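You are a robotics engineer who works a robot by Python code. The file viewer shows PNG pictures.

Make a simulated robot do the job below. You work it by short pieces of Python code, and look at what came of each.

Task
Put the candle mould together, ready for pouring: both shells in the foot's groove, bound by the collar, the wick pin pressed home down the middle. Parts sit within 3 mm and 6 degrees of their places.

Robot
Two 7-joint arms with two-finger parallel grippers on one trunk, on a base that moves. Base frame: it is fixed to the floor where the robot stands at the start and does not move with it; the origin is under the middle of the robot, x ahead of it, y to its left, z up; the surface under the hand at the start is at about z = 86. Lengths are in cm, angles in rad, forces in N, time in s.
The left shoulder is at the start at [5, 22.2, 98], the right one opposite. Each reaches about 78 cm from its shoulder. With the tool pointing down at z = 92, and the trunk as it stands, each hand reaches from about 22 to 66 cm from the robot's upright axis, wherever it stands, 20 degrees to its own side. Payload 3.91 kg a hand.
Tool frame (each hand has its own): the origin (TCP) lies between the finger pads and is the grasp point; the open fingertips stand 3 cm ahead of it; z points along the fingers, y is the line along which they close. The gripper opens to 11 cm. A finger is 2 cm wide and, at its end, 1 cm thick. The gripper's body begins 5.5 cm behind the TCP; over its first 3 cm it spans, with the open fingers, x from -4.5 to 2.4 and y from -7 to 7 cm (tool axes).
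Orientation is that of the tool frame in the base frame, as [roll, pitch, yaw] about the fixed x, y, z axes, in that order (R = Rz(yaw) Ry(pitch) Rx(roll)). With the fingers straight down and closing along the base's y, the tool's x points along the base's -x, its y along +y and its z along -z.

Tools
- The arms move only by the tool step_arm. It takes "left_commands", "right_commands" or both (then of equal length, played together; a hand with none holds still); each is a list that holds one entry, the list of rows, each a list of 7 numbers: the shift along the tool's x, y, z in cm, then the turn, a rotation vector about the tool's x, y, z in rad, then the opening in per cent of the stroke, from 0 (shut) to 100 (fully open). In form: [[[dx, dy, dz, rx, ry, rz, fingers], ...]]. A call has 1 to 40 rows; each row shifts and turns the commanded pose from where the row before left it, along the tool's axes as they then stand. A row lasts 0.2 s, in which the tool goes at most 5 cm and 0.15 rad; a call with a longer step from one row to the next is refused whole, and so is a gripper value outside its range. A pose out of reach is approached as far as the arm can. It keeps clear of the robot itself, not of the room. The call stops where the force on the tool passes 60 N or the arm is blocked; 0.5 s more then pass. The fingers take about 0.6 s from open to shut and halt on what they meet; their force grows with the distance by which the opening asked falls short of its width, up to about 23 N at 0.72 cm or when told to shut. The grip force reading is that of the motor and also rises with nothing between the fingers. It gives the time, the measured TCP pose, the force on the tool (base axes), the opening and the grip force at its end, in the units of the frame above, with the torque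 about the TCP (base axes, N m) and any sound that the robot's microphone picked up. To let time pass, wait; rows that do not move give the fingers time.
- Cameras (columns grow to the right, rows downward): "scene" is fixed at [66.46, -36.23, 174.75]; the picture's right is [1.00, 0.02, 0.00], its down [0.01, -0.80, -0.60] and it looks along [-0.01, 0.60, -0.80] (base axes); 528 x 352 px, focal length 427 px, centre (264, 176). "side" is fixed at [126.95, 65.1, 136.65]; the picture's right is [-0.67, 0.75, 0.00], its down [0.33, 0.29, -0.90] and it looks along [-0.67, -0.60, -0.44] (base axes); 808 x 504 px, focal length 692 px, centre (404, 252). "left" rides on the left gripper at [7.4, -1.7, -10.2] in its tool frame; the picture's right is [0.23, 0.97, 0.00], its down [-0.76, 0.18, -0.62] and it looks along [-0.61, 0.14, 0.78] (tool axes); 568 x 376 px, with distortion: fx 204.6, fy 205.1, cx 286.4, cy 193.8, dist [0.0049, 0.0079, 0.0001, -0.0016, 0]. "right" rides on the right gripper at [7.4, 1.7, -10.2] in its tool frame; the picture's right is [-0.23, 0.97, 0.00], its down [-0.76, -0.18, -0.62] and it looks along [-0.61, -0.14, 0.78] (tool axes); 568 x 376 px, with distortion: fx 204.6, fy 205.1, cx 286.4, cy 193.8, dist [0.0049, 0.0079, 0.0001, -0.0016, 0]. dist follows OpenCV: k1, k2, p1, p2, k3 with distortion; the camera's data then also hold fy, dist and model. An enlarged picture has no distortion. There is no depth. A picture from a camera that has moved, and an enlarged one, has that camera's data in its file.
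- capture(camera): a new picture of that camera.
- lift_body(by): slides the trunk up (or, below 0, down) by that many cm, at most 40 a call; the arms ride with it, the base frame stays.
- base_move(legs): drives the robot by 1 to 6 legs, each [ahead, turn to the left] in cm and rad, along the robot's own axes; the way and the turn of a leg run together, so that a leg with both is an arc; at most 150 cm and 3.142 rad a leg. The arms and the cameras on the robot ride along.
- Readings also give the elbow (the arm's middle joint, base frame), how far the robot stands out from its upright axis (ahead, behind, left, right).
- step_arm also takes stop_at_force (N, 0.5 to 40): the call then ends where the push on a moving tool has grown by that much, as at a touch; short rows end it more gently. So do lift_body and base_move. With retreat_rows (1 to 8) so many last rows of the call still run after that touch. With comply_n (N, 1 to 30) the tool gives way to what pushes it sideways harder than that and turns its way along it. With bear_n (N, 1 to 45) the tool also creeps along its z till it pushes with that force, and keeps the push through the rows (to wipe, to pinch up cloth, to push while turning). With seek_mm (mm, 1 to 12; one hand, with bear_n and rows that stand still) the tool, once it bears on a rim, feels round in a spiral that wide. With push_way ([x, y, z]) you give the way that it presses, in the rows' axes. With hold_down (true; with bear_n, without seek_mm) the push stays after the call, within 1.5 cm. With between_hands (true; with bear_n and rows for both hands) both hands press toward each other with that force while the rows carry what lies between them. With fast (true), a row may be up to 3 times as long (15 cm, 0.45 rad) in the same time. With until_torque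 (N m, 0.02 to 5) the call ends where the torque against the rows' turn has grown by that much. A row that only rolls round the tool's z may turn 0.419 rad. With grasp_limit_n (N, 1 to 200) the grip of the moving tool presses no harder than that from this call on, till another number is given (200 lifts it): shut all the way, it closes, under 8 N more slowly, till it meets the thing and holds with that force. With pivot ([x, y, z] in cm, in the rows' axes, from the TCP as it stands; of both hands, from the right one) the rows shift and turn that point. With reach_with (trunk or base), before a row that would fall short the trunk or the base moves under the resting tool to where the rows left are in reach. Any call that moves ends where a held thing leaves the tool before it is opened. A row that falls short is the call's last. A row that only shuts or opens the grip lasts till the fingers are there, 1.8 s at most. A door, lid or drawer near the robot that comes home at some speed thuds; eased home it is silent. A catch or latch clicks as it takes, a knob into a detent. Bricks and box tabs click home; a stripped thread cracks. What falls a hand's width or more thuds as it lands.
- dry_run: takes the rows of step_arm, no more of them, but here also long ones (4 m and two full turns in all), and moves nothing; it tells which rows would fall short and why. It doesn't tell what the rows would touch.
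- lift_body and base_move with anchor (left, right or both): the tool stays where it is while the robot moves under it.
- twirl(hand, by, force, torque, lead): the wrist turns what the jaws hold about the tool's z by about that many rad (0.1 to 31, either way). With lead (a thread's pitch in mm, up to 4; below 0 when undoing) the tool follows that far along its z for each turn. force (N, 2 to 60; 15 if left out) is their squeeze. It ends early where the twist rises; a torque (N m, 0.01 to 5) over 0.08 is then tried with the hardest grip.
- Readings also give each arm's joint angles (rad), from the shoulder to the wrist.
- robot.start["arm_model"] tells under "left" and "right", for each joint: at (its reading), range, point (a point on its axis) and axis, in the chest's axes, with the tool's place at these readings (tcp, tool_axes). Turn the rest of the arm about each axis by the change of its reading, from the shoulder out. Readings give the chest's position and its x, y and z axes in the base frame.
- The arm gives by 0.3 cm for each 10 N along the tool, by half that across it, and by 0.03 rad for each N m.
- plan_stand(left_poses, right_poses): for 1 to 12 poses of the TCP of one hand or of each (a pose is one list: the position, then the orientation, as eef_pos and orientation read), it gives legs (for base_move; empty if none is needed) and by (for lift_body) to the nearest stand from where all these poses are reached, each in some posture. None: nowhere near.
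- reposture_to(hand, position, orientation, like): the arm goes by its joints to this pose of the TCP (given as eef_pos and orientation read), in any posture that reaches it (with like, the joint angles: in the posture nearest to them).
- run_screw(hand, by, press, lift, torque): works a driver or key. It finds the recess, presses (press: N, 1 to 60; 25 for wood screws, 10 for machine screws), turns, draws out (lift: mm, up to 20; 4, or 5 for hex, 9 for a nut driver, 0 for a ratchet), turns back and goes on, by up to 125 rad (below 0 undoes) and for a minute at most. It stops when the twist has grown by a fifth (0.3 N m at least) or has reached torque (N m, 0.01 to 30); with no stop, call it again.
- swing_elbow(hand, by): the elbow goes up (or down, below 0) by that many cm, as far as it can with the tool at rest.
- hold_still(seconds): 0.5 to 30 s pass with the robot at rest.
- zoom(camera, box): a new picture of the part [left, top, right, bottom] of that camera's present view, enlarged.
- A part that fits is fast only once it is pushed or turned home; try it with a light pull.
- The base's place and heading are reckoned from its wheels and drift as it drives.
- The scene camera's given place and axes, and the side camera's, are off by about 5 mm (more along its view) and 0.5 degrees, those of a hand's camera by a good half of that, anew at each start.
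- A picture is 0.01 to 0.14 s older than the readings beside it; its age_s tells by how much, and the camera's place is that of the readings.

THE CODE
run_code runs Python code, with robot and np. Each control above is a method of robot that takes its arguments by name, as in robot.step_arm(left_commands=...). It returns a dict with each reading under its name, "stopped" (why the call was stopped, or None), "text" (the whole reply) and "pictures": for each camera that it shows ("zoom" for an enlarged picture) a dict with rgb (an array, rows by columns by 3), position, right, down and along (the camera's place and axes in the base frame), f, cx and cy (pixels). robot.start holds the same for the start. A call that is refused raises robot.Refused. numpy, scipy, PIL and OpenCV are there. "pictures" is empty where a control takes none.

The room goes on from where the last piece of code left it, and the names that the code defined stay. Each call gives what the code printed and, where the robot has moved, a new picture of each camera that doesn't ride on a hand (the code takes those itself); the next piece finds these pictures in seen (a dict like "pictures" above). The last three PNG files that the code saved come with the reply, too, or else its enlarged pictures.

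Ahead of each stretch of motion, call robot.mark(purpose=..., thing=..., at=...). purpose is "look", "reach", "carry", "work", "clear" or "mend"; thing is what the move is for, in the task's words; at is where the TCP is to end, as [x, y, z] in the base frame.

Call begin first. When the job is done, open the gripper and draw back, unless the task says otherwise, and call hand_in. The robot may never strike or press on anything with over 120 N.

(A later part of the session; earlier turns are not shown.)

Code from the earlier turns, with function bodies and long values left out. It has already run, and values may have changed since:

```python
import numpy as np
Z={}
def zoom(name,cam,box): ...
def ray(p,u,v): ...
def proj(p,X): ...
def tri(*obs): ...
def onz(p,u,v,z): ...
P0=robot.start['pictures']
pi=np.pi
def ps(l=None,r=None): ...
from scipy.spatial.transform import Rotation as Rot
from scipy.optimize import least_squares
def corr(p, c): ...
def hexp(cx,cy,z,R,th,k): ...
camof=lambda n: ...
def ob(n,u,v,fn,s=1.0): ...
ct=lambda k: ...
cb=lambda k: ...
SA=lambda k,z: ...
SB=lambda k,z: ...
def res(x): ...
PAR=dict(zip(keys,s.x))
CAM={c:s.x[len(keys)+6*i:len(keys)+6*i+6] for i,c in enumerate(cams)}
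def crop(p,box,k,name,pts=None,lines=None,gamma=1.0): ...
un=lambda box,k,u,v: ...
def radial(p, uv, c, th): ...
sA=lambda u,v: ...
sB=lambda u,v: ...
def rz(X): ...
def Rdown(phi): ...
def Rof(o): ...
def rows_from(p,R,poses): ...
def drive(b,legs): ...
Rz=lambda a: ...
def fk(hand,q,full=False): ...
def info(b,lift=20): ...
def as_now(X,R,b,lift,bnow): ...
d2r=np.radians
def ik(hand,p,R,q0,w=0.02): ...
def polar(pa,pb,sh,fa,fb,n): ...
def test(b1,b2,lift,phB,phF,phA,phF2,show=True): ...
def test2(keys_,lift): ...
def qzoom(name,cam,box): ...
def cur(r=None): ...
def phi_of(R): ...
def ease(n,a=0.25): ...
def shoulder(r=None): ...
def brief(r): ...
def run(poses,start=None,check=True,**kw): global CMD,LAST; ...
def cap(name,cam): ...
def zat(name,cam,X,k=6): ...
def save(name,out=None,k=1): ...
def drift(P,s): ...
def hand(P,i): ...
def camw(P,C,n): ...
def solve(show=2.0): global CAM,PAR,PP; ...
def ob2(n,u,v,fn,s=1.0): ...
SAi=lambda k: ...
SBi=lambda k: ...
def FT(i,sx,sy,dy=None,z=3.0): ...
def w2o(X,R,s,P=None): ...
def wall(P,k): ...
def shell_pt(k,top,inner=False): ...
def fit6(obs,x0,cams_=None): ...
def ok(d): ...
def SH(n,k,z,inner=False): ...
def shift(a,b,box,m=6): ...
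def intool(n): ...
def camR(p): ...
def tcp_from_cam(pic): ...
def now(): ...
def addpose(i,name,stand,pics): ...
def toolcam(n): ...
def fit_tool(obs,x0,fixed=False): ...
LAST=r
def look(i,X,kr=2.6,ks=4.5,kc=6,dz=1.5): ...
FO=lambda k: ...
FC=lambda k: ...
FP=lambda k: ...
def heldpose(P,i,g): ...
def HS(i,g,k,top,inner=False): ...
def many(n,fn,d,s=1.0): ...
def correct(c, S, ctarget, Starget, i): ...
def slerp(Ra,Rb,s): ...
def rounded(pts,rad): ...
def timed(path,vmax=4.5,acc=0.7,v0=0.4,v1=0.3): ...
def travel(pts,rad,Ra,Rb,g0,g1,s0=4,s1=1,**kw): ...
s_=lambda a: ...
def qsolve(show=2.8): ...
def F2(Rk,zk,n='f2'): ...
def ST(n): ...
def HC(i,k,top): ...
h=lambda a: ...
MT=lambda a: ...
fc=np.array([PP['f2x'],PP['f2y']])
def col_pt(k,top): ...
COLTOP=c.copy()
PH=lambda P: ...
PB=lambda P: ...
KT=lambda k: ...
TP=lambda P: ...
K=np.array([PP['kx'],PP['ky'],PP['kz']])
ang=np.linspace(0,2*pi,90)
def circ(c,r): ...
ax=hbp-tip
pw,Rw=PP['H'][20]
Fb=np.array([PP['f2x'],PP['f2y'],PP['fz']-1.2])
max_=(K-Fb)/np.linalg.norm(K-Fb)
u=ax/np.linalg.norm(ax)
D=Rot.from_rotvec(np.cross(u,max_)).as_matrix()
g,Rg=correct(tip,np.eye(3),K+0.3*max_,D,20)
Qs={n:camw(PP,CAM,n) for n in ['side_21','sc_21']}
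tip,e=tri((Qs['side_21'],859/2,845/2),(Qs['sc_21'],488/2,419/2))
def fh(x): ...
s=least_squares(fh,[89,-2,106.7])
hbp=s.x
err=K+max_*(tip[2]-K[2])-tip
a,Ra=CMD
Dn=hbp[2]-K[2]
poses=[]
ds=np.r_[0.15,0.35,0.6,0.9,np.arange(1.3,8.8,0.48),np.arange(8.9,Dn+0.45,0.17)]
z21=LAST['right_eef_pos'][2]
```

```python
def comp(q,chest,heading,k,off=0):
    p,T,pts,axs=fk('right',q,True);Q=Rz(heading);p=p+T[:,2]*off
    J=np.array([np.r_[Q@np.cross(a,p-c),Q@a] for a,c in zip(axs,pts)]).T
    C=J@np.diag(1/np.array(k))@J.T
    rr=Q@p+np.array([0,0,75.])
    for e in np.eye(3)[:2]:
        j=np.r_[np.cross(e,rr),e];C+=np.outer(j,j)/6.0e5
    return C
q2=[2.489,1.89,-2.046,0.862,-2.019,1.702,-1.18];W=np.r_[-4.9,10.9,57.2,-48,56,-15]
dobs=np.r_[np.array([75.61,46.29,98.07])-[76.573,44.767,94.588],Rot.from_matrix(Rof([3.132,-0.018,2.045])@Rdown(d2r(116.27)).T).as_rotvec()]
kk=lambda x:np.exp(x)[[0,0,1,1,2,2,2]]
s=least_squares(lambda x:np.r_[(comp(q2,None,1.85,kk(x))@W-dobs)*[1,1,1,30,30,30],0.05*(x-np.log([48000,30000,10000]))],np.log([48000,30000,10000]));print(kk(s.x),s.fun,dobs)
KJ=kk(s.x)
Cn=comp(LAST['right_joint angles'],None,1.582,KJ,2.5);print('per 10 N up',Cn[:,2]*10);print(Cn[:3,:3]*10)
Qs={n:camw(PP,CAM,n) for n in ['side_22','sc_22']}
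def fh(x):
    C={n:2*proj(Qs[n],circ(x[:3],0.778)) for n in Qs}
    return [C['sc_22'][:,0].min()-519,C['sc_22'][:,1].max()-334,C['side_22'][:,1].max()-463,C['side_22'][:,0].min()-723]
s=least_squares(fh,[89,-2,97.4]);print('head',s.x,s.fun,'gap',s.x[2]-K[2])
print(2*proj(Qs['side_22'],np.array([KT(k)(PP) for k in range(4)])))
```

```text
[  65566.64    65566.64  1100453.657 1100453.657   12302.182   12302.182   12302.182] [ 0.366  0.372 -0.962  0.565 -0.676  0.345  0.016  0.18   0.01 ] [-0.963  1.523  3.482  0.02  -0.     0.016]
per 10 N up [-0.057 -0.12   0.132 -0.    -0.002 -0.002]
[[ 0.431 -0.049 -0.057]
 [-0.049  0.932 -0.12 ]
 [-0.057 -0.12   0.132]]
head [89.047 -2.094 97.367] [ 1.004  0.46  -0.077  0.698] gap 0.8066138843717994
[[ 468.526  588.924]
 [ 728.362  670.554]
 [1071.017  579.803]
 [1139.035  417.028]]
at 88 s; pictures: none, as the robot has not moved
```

```python
Ra=CMD[1];a=CMD[0]+max_*(100.92-CMD[0][2])
poses=[(a-max_*d,Ra,0) for d in np.arange(0.11,2.1,0.11)]
robot.mark(purpose='work',thing='wick pin',at=list(map(float,a-max_*0.8)))
z22=LAST['right_eef_pos'][2]
r=run(poses,start=(a,Ra),stop_at_force=22);print('went',z22-r['right_eef_pos'][2]);print(r['text'][-350:])
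zat('r_23','right',COLTOP+[0,0,0.5],2.5);zat('side_23','side',COLTOP+[0,0,0],6);zat('sc_23','scene',COLTOP+[0,0,-2],6)
save('r_23',k=2);save('side_23',k=2);save('sc_23',k=2)
```

```text
stopped stopped in row 19 (right hand): the force on the tool changed by as much as was asked; the commanded pose now lies on the row's line, as far along as the tool got | t 92.5 pos [89.37 -0.98 99.63] ori [3.136, 0.036, 0.771] phi 44.18 F [-1.4, 0.3, 4.5] M [0.06, 0.1, 0.01] open 1.45 23.0 q [1.326, 1.963, -1.621, 0.819, -1.326, 1.466, -0.354] chest [12.27, -6.61, 119.74]
   right joints allow a turn about the tool's z of [3.316, -2.618]
   heard snap
   stopped in row 19 (right hand) the force on the tool changed by as much as was asked; the commanded pose now lies on the row's line, as far along as the tool got
aim [89.416 -1.068 98.83 ] 44.35
went 0.9399999999999977
, 1.582]
stands out: [44.7, 29.3, 46.9, 86.4]
chest position: [12.27, -6.61, 119.74]
chest axes: [[-0.0103, 0.9999, 0.0], [-0.9999, -0.0103, -0.0009], [-0.0009, -0.0001, 1.0]]
heard: snap
stopped in row 19 (right hand): the force on the tool changed by as much as was asked; the commanded pose now lies on the row's line, as far along as the tool got
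at 92 s; pictures: scene, side, r_23.png, side_23.png, sc_23.png
```

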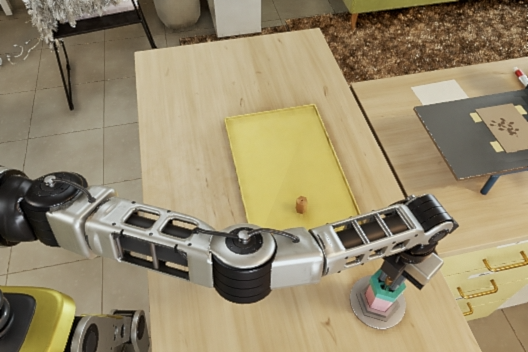

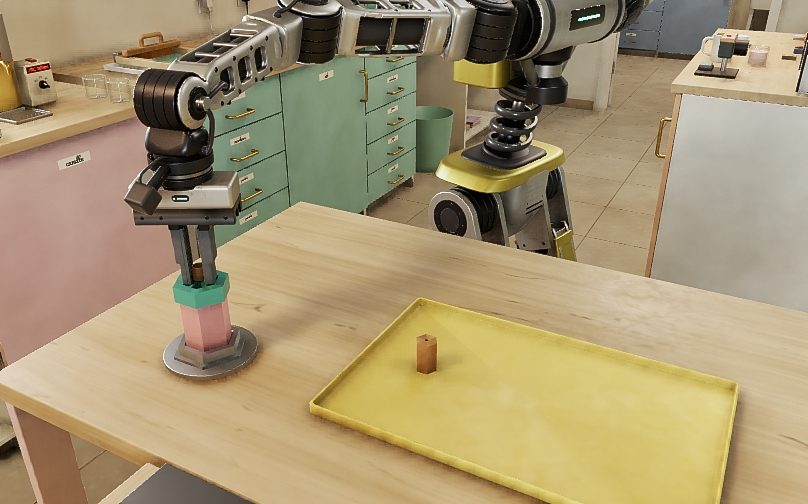

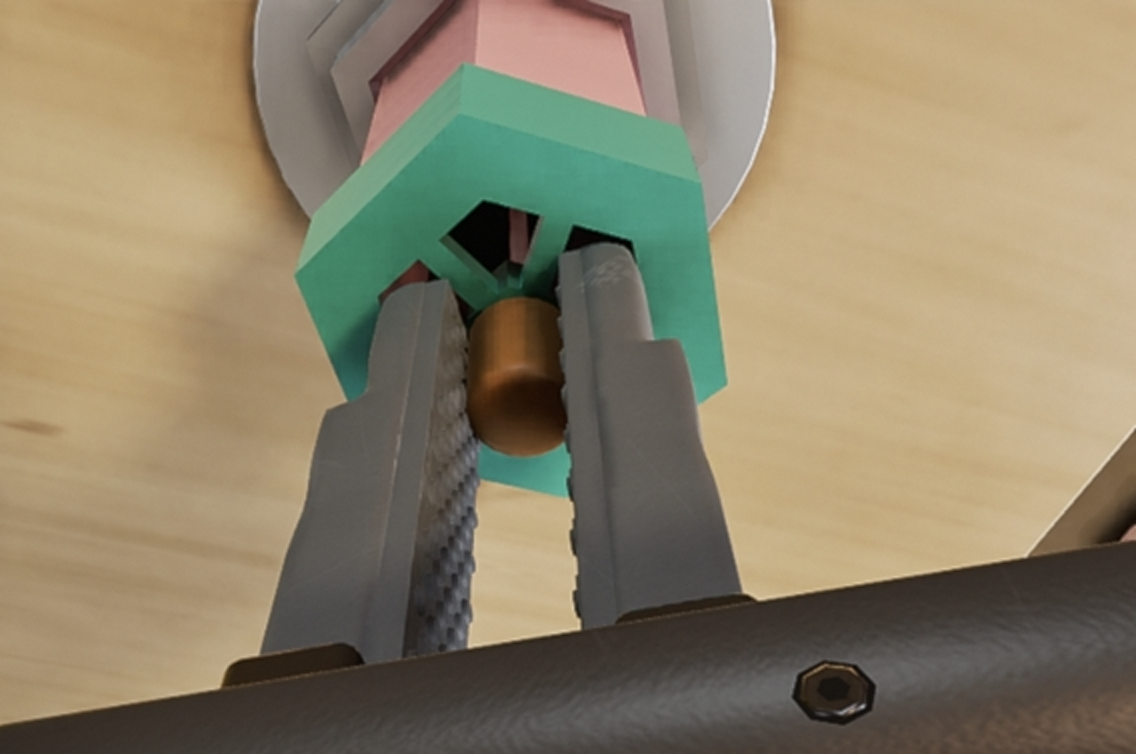

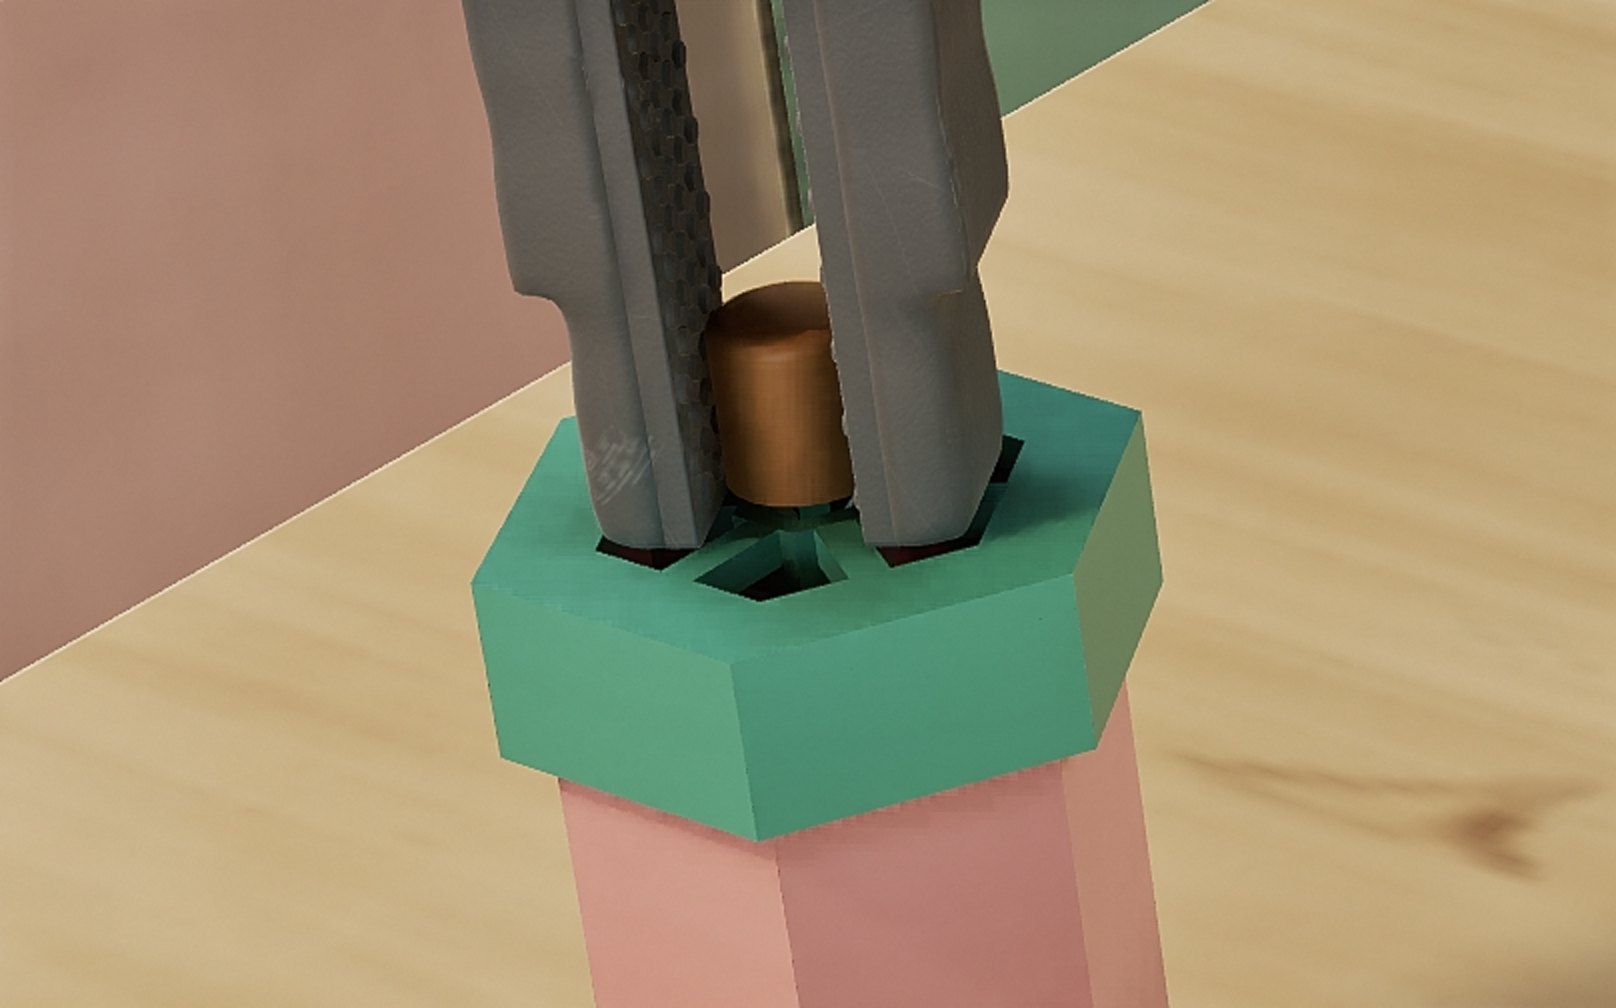

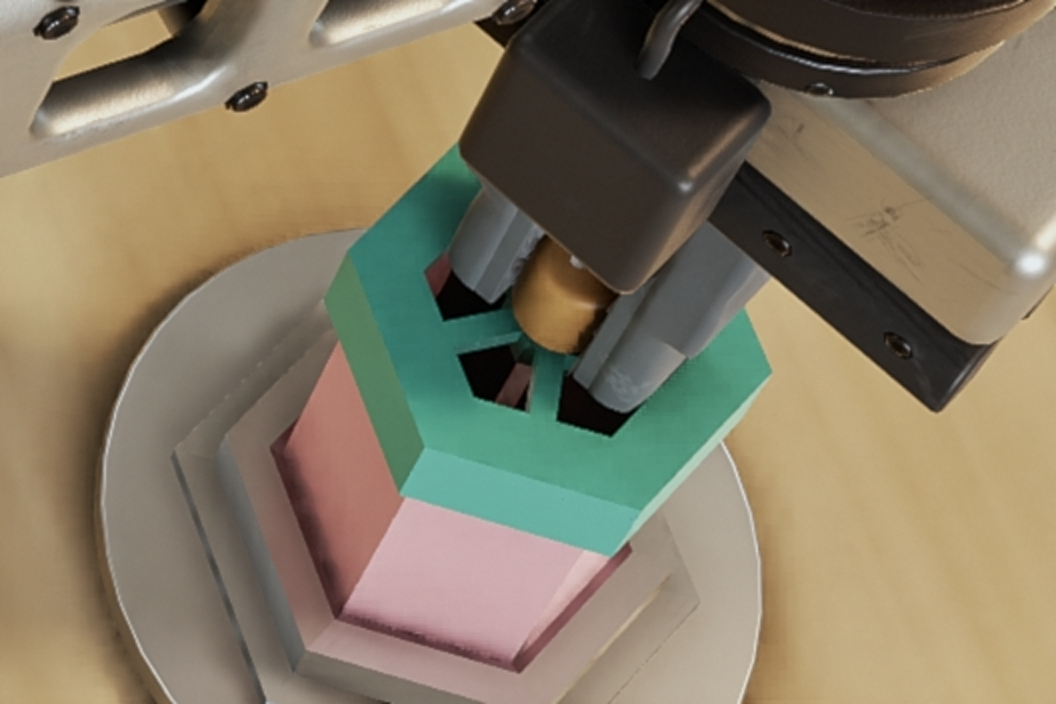

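```python
Ra=CMD[1];a=CMD[0]+max_*(99.8-CMD[0][2])
poses=[(a+max_*d,Ra,0) for d in [0.1,0.2,0.3,0.38,0.38,0.38,0.38]]
robot.mark(purpose='work',thing='wick pin',at=list(map(float,poses[-1][0])))
r=run(poses,start=(a,Ra),check=False)
zat('side_24','side',COLTOP+[0,0,0],6);zat('side_24F','side',COLTOP+[0,0,-5],4.2);zat('sc_24','scene',COLTOP+[0,0,-2],6)
for nm,box in dict(head=(365,145,410,250),collar=(240,300,560,420),finger=(245,60,330,200)).items(): print(nm,shift(Z['side_23']['rgb'],Z['side_24']['rgb'],box,20))
save('side_24',k=2);save('side_24F',k=2)
q=camw(PP,CAM,'side_8F');print('plate top/bottom',radial(q,(776/2,956/2),fc,PP['f2th']+pi/3),radial(q,(519/2,864/2),fc,PP['f2th']),radial(q,(522/2,888/2),fc,PP['f2th']))
```

```text
stopped None | t 93.9 pos [89.5  -0.94 99.76] ori [3.136, 0.04, 0.772] phi 44.23 F [-1.4, 0.8, -5.2] M [0.01, 0.2, -0.03] open 1.45 22.5 q [1.321, 1.962, -1.614, 0.815, -1.328, 1.471, -0.354] chest [12.59, -6.35, 119.86]
   left_mean force [0.24, -0.07, 0.26]
   right_mean force [-1.45, 0.24, -4.98]
   right joints allow a turn about the tool's z of [3.316, -2.618]
aim [ 89.427  -1.059 100.18 ] 44.35
head (array([-3.5,  1.5]), 0.991)
collar (array([-0.5,  0.5]), 0.981)
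finger (array([-3.75,  2.  ]), 0.995)
plate top/bottom (np.float64(4.6301242424195195), np.float64(87.17873246685753)) (np.float64(4.635537202878286), np.float64(87.15080372909094)) (np.float64(4.652250380612975), np.float64(86.75898915900743))
at 94 s; pictures: scene, side, side_24.png, side_24F.png
```

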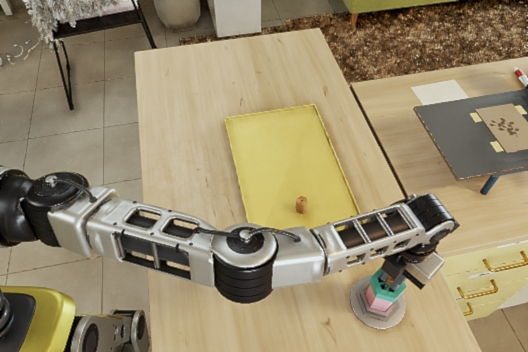

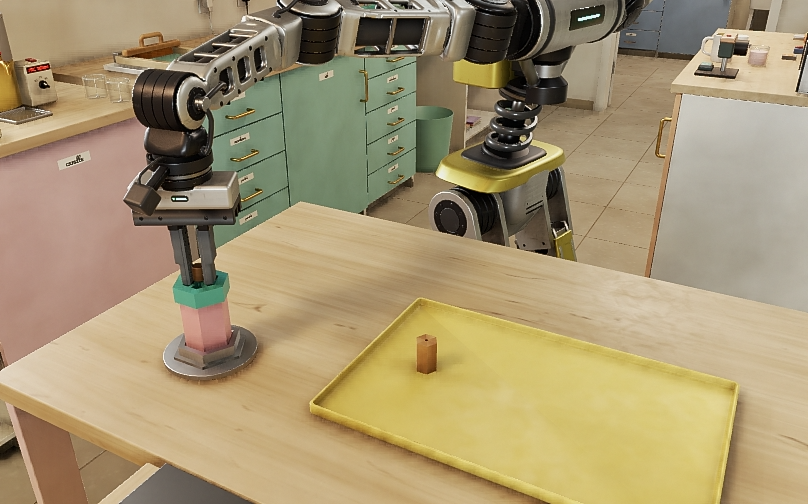

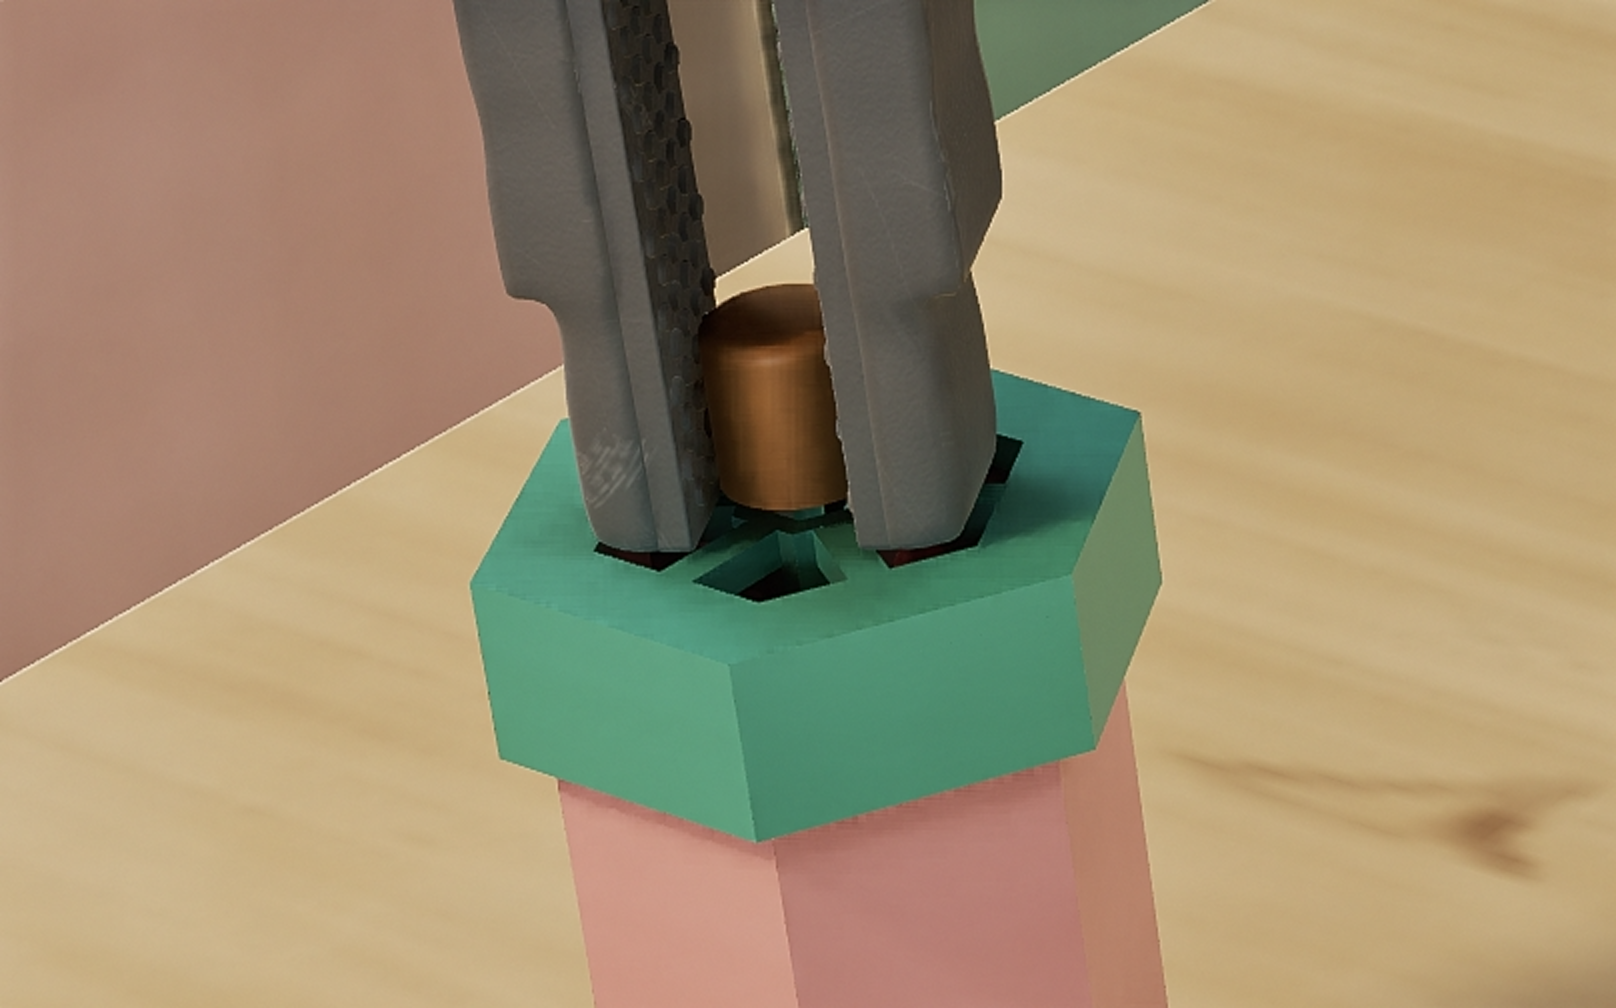

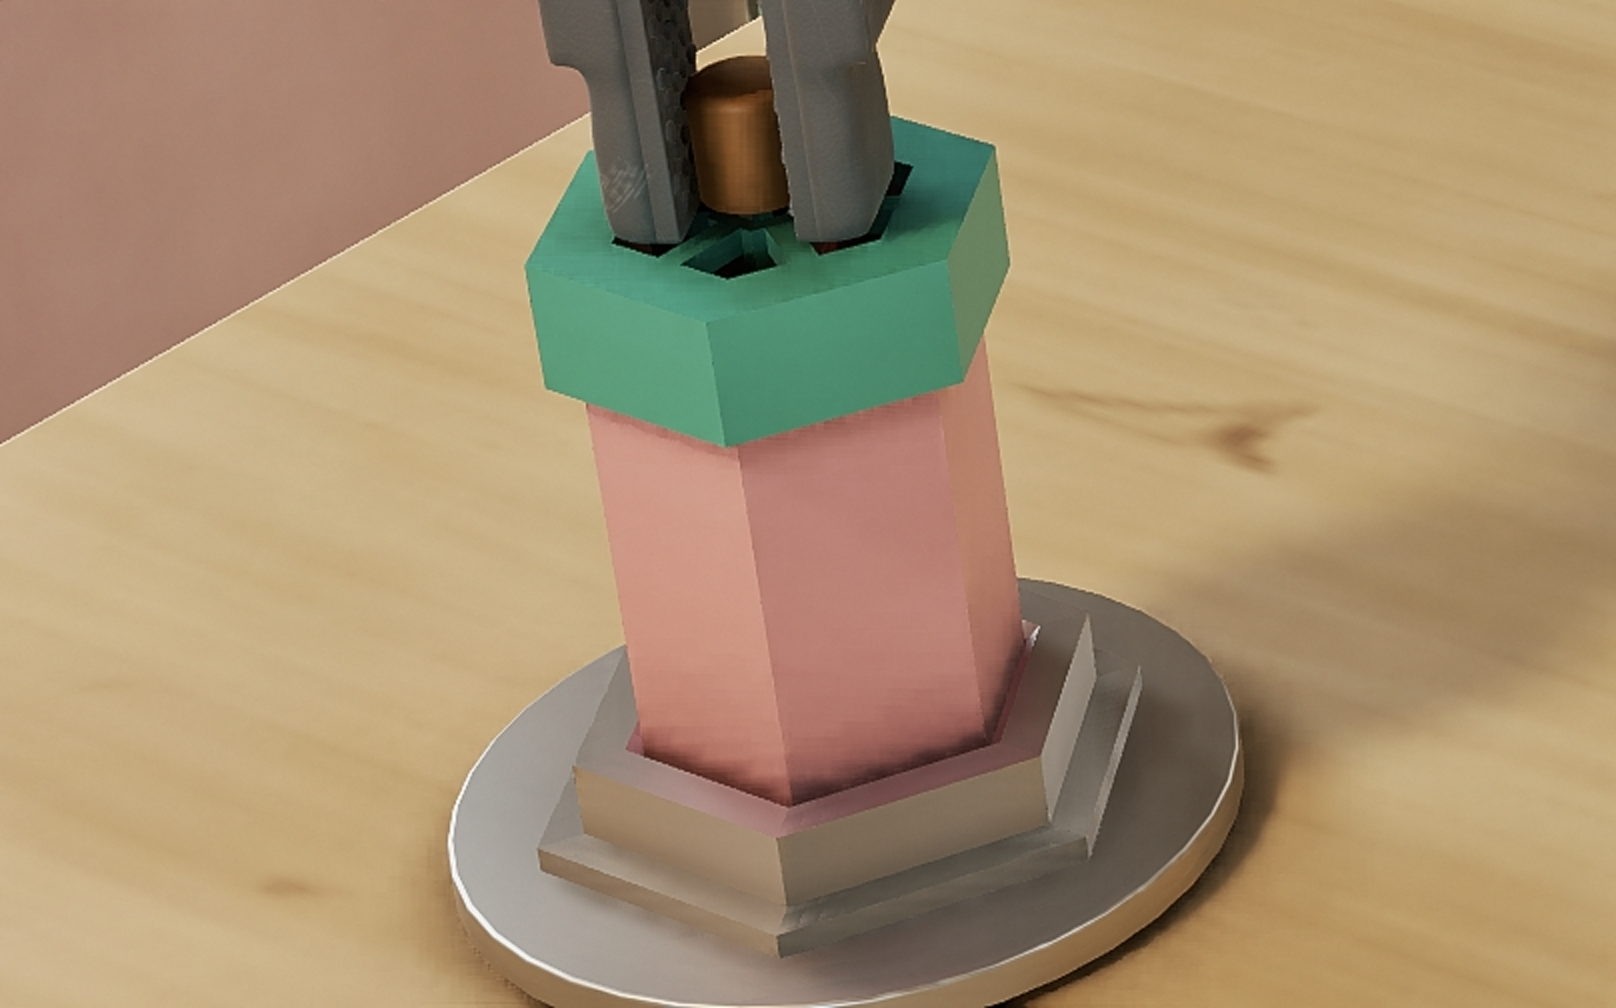

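```python
a,Ra=CMD;g=np.array([78.0,3.0,113.0])
robot.mark(purpose='clear',thing='wick pin',at=list(map(float,g)))
r=run([(a,Ra,40)],start=CMD,check=False)
if r['right_opening']>3.5:
    r=run(travel([a,a+[0,0,9],g],[(5,6)],Ra,Rdown(phi_of(Ra)),40,100,s0=2,vmax=3),start=CMD)
zat('side_25','side',COLTOP+[0,0,-4.5],3.9);zat('sc_25','scene',COLTOP+[0,0,-3],6);zat('r_25','right',COLTOP+[0,0,-2],3)
save('side_25',k=2);save('sc_25',k=2);save('r_25',k=2)
```

```text
stopped None | t 94.9 pos [89.52 -0.96 99.77] ori [3.136, 0.04, 0.772] phi 44.23 F [0.2, -0.5, -0.3] M [-0.02, -0.01, 0.0] open 4.37 0.0 q [1.323, 1.958, -1.618, 0.808, -1.326, 1.471, -0.358] chest [12.55, -6.36, 119.87]
   left_mean force [-0.16, 0.09, -0.01]
   right_mean force [-0.27, 0.03, -0.1]
   right joints allow a turn about the tool's z of [3.316, -2.618]
aim [ 89.427  -1.059 100.18 ] 44.35
stopped None | t 97.5 pos [ 78.18   2.97 112.7 ] ori [-3.137, -0.004, 0.774] phi 44.35 F [0.3, -0.5, -0.9] M [-0.03, 0.0, 0.02] open 10.99 0.0 q [1.192, 2.288, -1.155, 1.515, -1.328, 1.702, 0.099] chest [12.56, -6.37, 119.91]
   right joints allow a turn about the tool's z of [3.491, -3.142]
aim [ 78.   3. 113.] 44.35
at 98 s; pictures: scene, side, side_25.png, sc_25.png, r_25.png
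```

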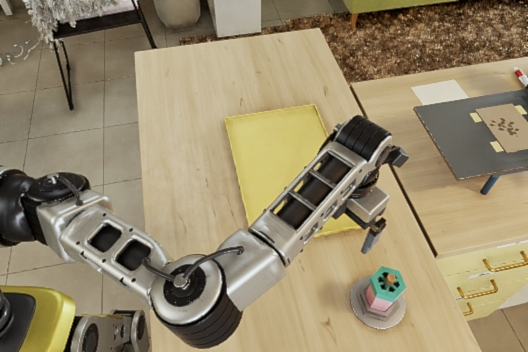

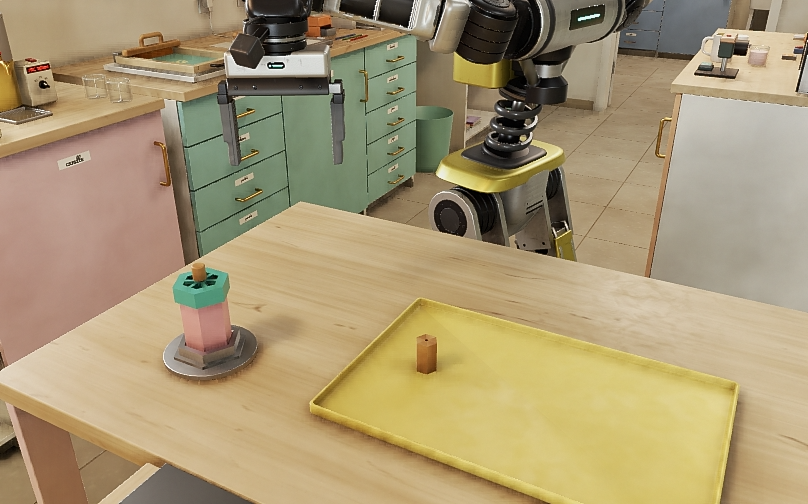

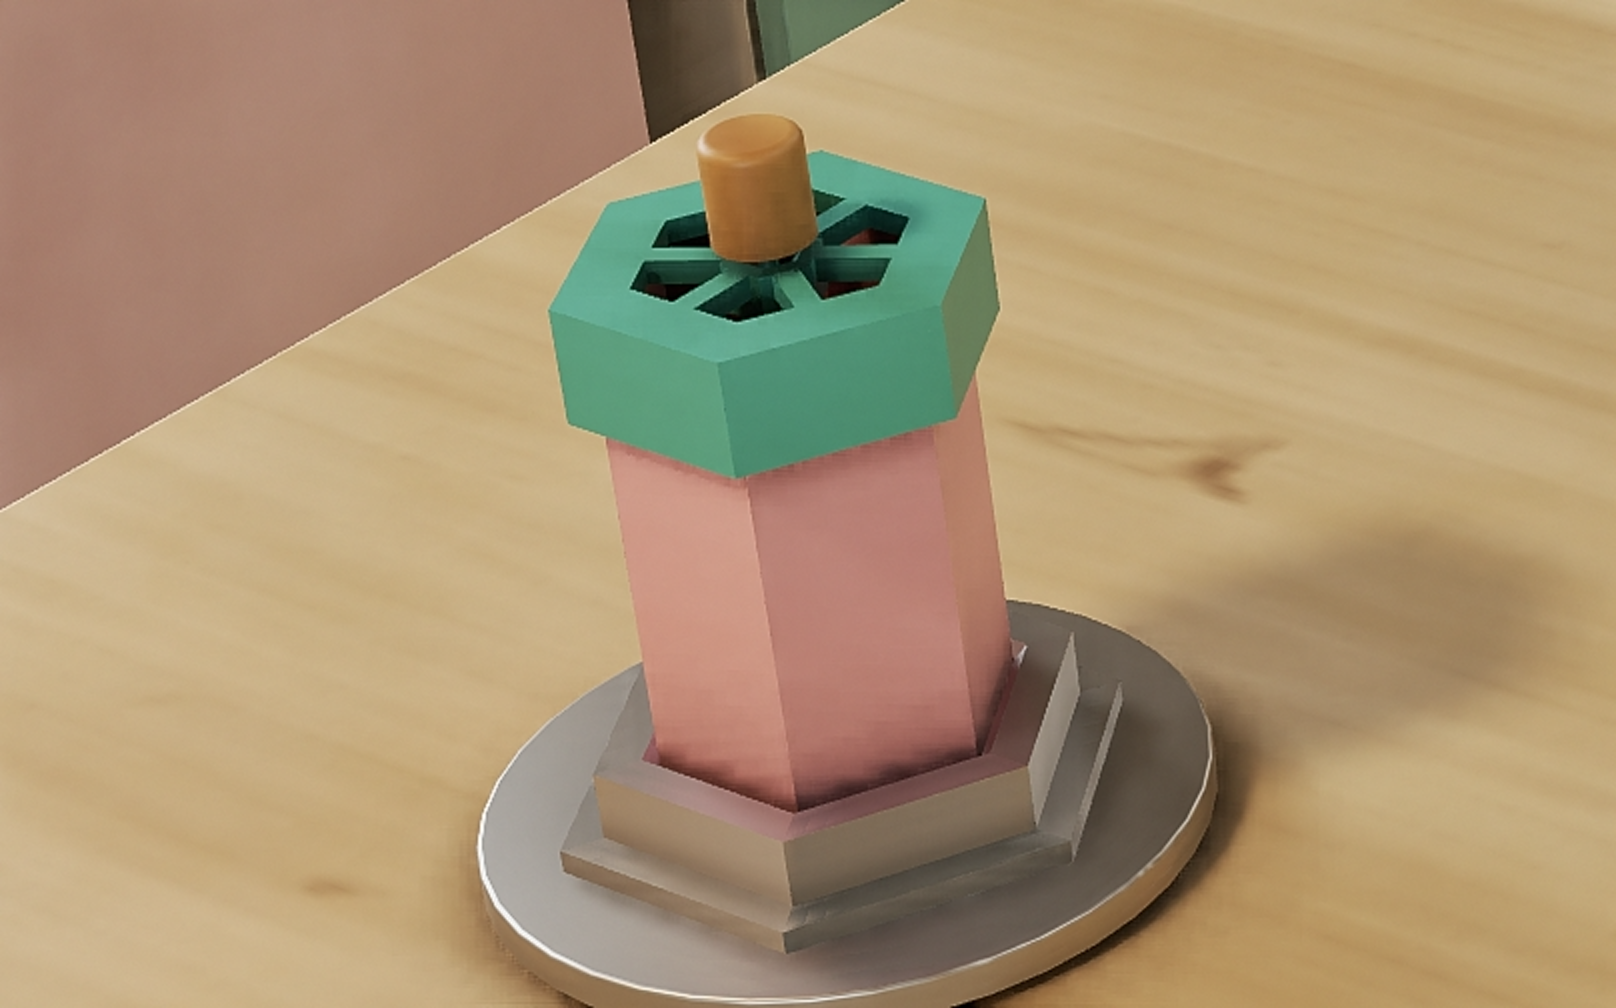

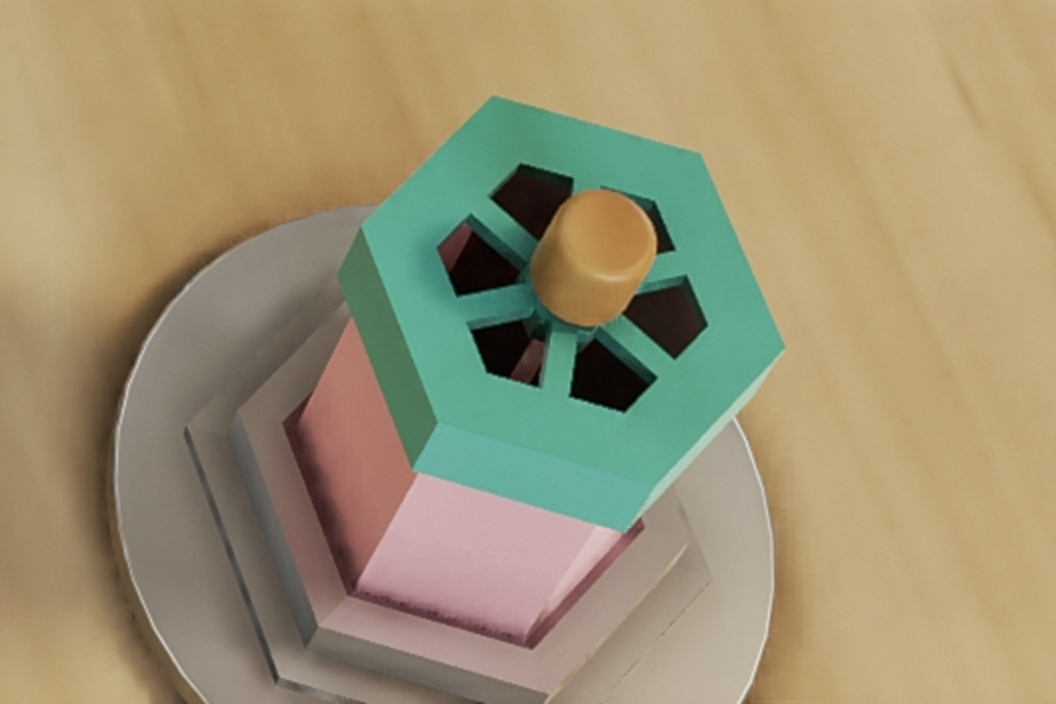

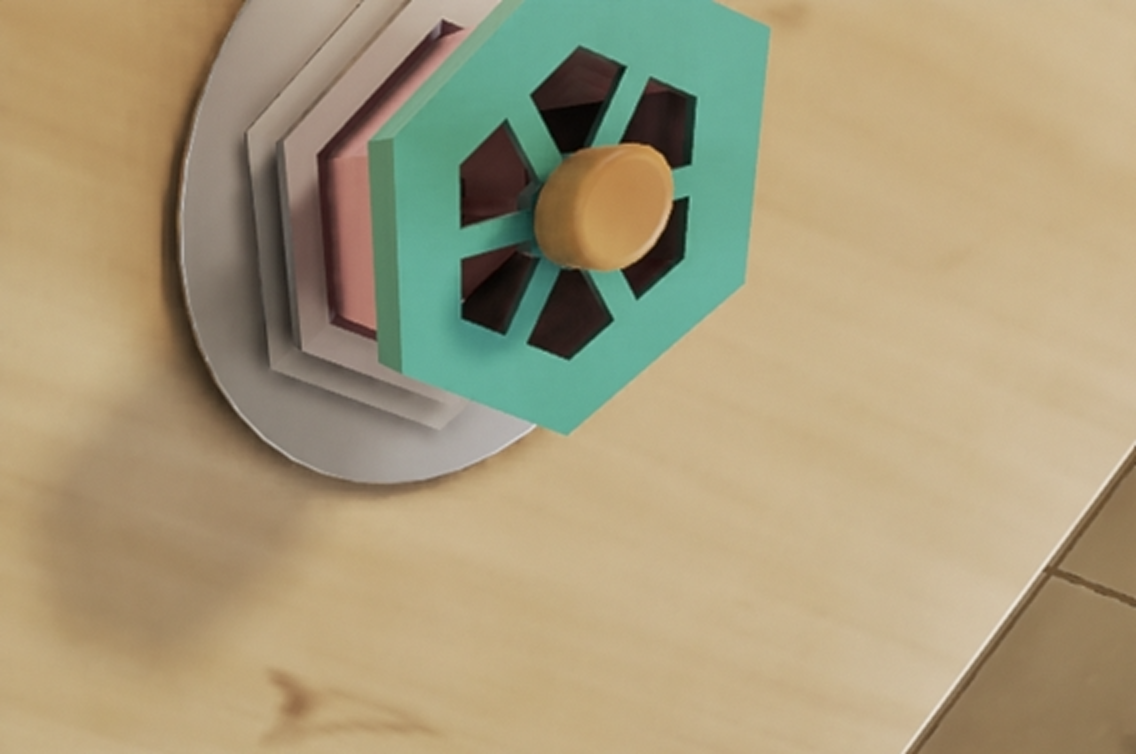

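```python
obs=[('side_25',u/2,v/2,col_pt(*a)) for a,(u,v) in {(0,1):(549,309),(1,1):(718,362),(2,1):(941,304),(3,1):(985,198),(4,1):(821,150),(5,1):(608,203),(0,0):(568,423),(1,0):(736,479),(2,0):(955,417)}.items()]
obs+=[('sc_25',u/2,v/2,col_pt(*a)) for a,(u,v) in {(0,1):(786,349),(1,1):(701,154),(2,1):(493,96),(3,1):(360,227),(4,1):(437,422),(5,1):(652,486),(4,0):(413,470),(5,0):(625,531),(3,0):(337,277)}.items()]
c,S=fit6(obs,[89,-2,96.6,0.77,0,0])
fo=lambda k:np.array([PP['fRo']*np.cos((k-1)*pi/3),PP['fRo']*np.sin((k-1)*pi/3),0])
obs=[('side_25',u/2,v/2,fo(k)) for k,(u,v) in {0:(593,778),1:(783,840),2:(1027,765),3:(1072,632)}.items()]+[('sc_25',u/2,v/2,fo(k)*PP['fRc']/PP['fRo']) for k,(u,v) in {0:(644,528),5:(531,649),4:(348,595),3:(283,424)}.items()]
cf,Sf=fit6(obs,[89,-2,88.4,0.77,0,0])
Qs={n:camw(PP,CAM,n) for n in ['side_25','sc_25']}
def fh(x):
    C={n:2*proj(Qs[n],circ(x[:3],0.778)) for n in Qs}
    return [C['sc_25'][:,0].min()-530,C['sc_25'][:,1].max()-327,C['side_25'][:,1].max()-262,C['side_25'][:,0].min()-710,C['side_25'][:,0].max()-818]
s=least_squares(fh,[89,-2,97]);print('collar-foot',c-cf,'pin head underside-foot',s.x-cf,s.fun,'tip z',s.x[2]-10.06)
print('block',shift(P0['side']['rgb'],seen['side']['rgb'],(412,342,442,378)),'tray',shift(P0['side']['rgb'],seen['side']['rgb'],(305,385,350,425)))
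```

```text
fit [89.066 -2.122 96.561  0.763 -0.003 -0.   ] rms 0.4951490828294757
fit [89.091 -2.084 88.342  0.77   0.018 -0.002] rms 0.3934174991866155
collar-foot [-0.026 -0.038  8.22 ] pin head underside-foot [ 0.037 -0.066  8.505] [ 0.294  0.102 -0.032  1.827 -1.542] tip z 86.7866005862118
block (array([0., 0.]), 0.991) tray (array([0., 0.]), 0.986)
at 98 s; pictures: none, as the robot has not moved
```

Request:
hand_in()

```text
Handed in.
```

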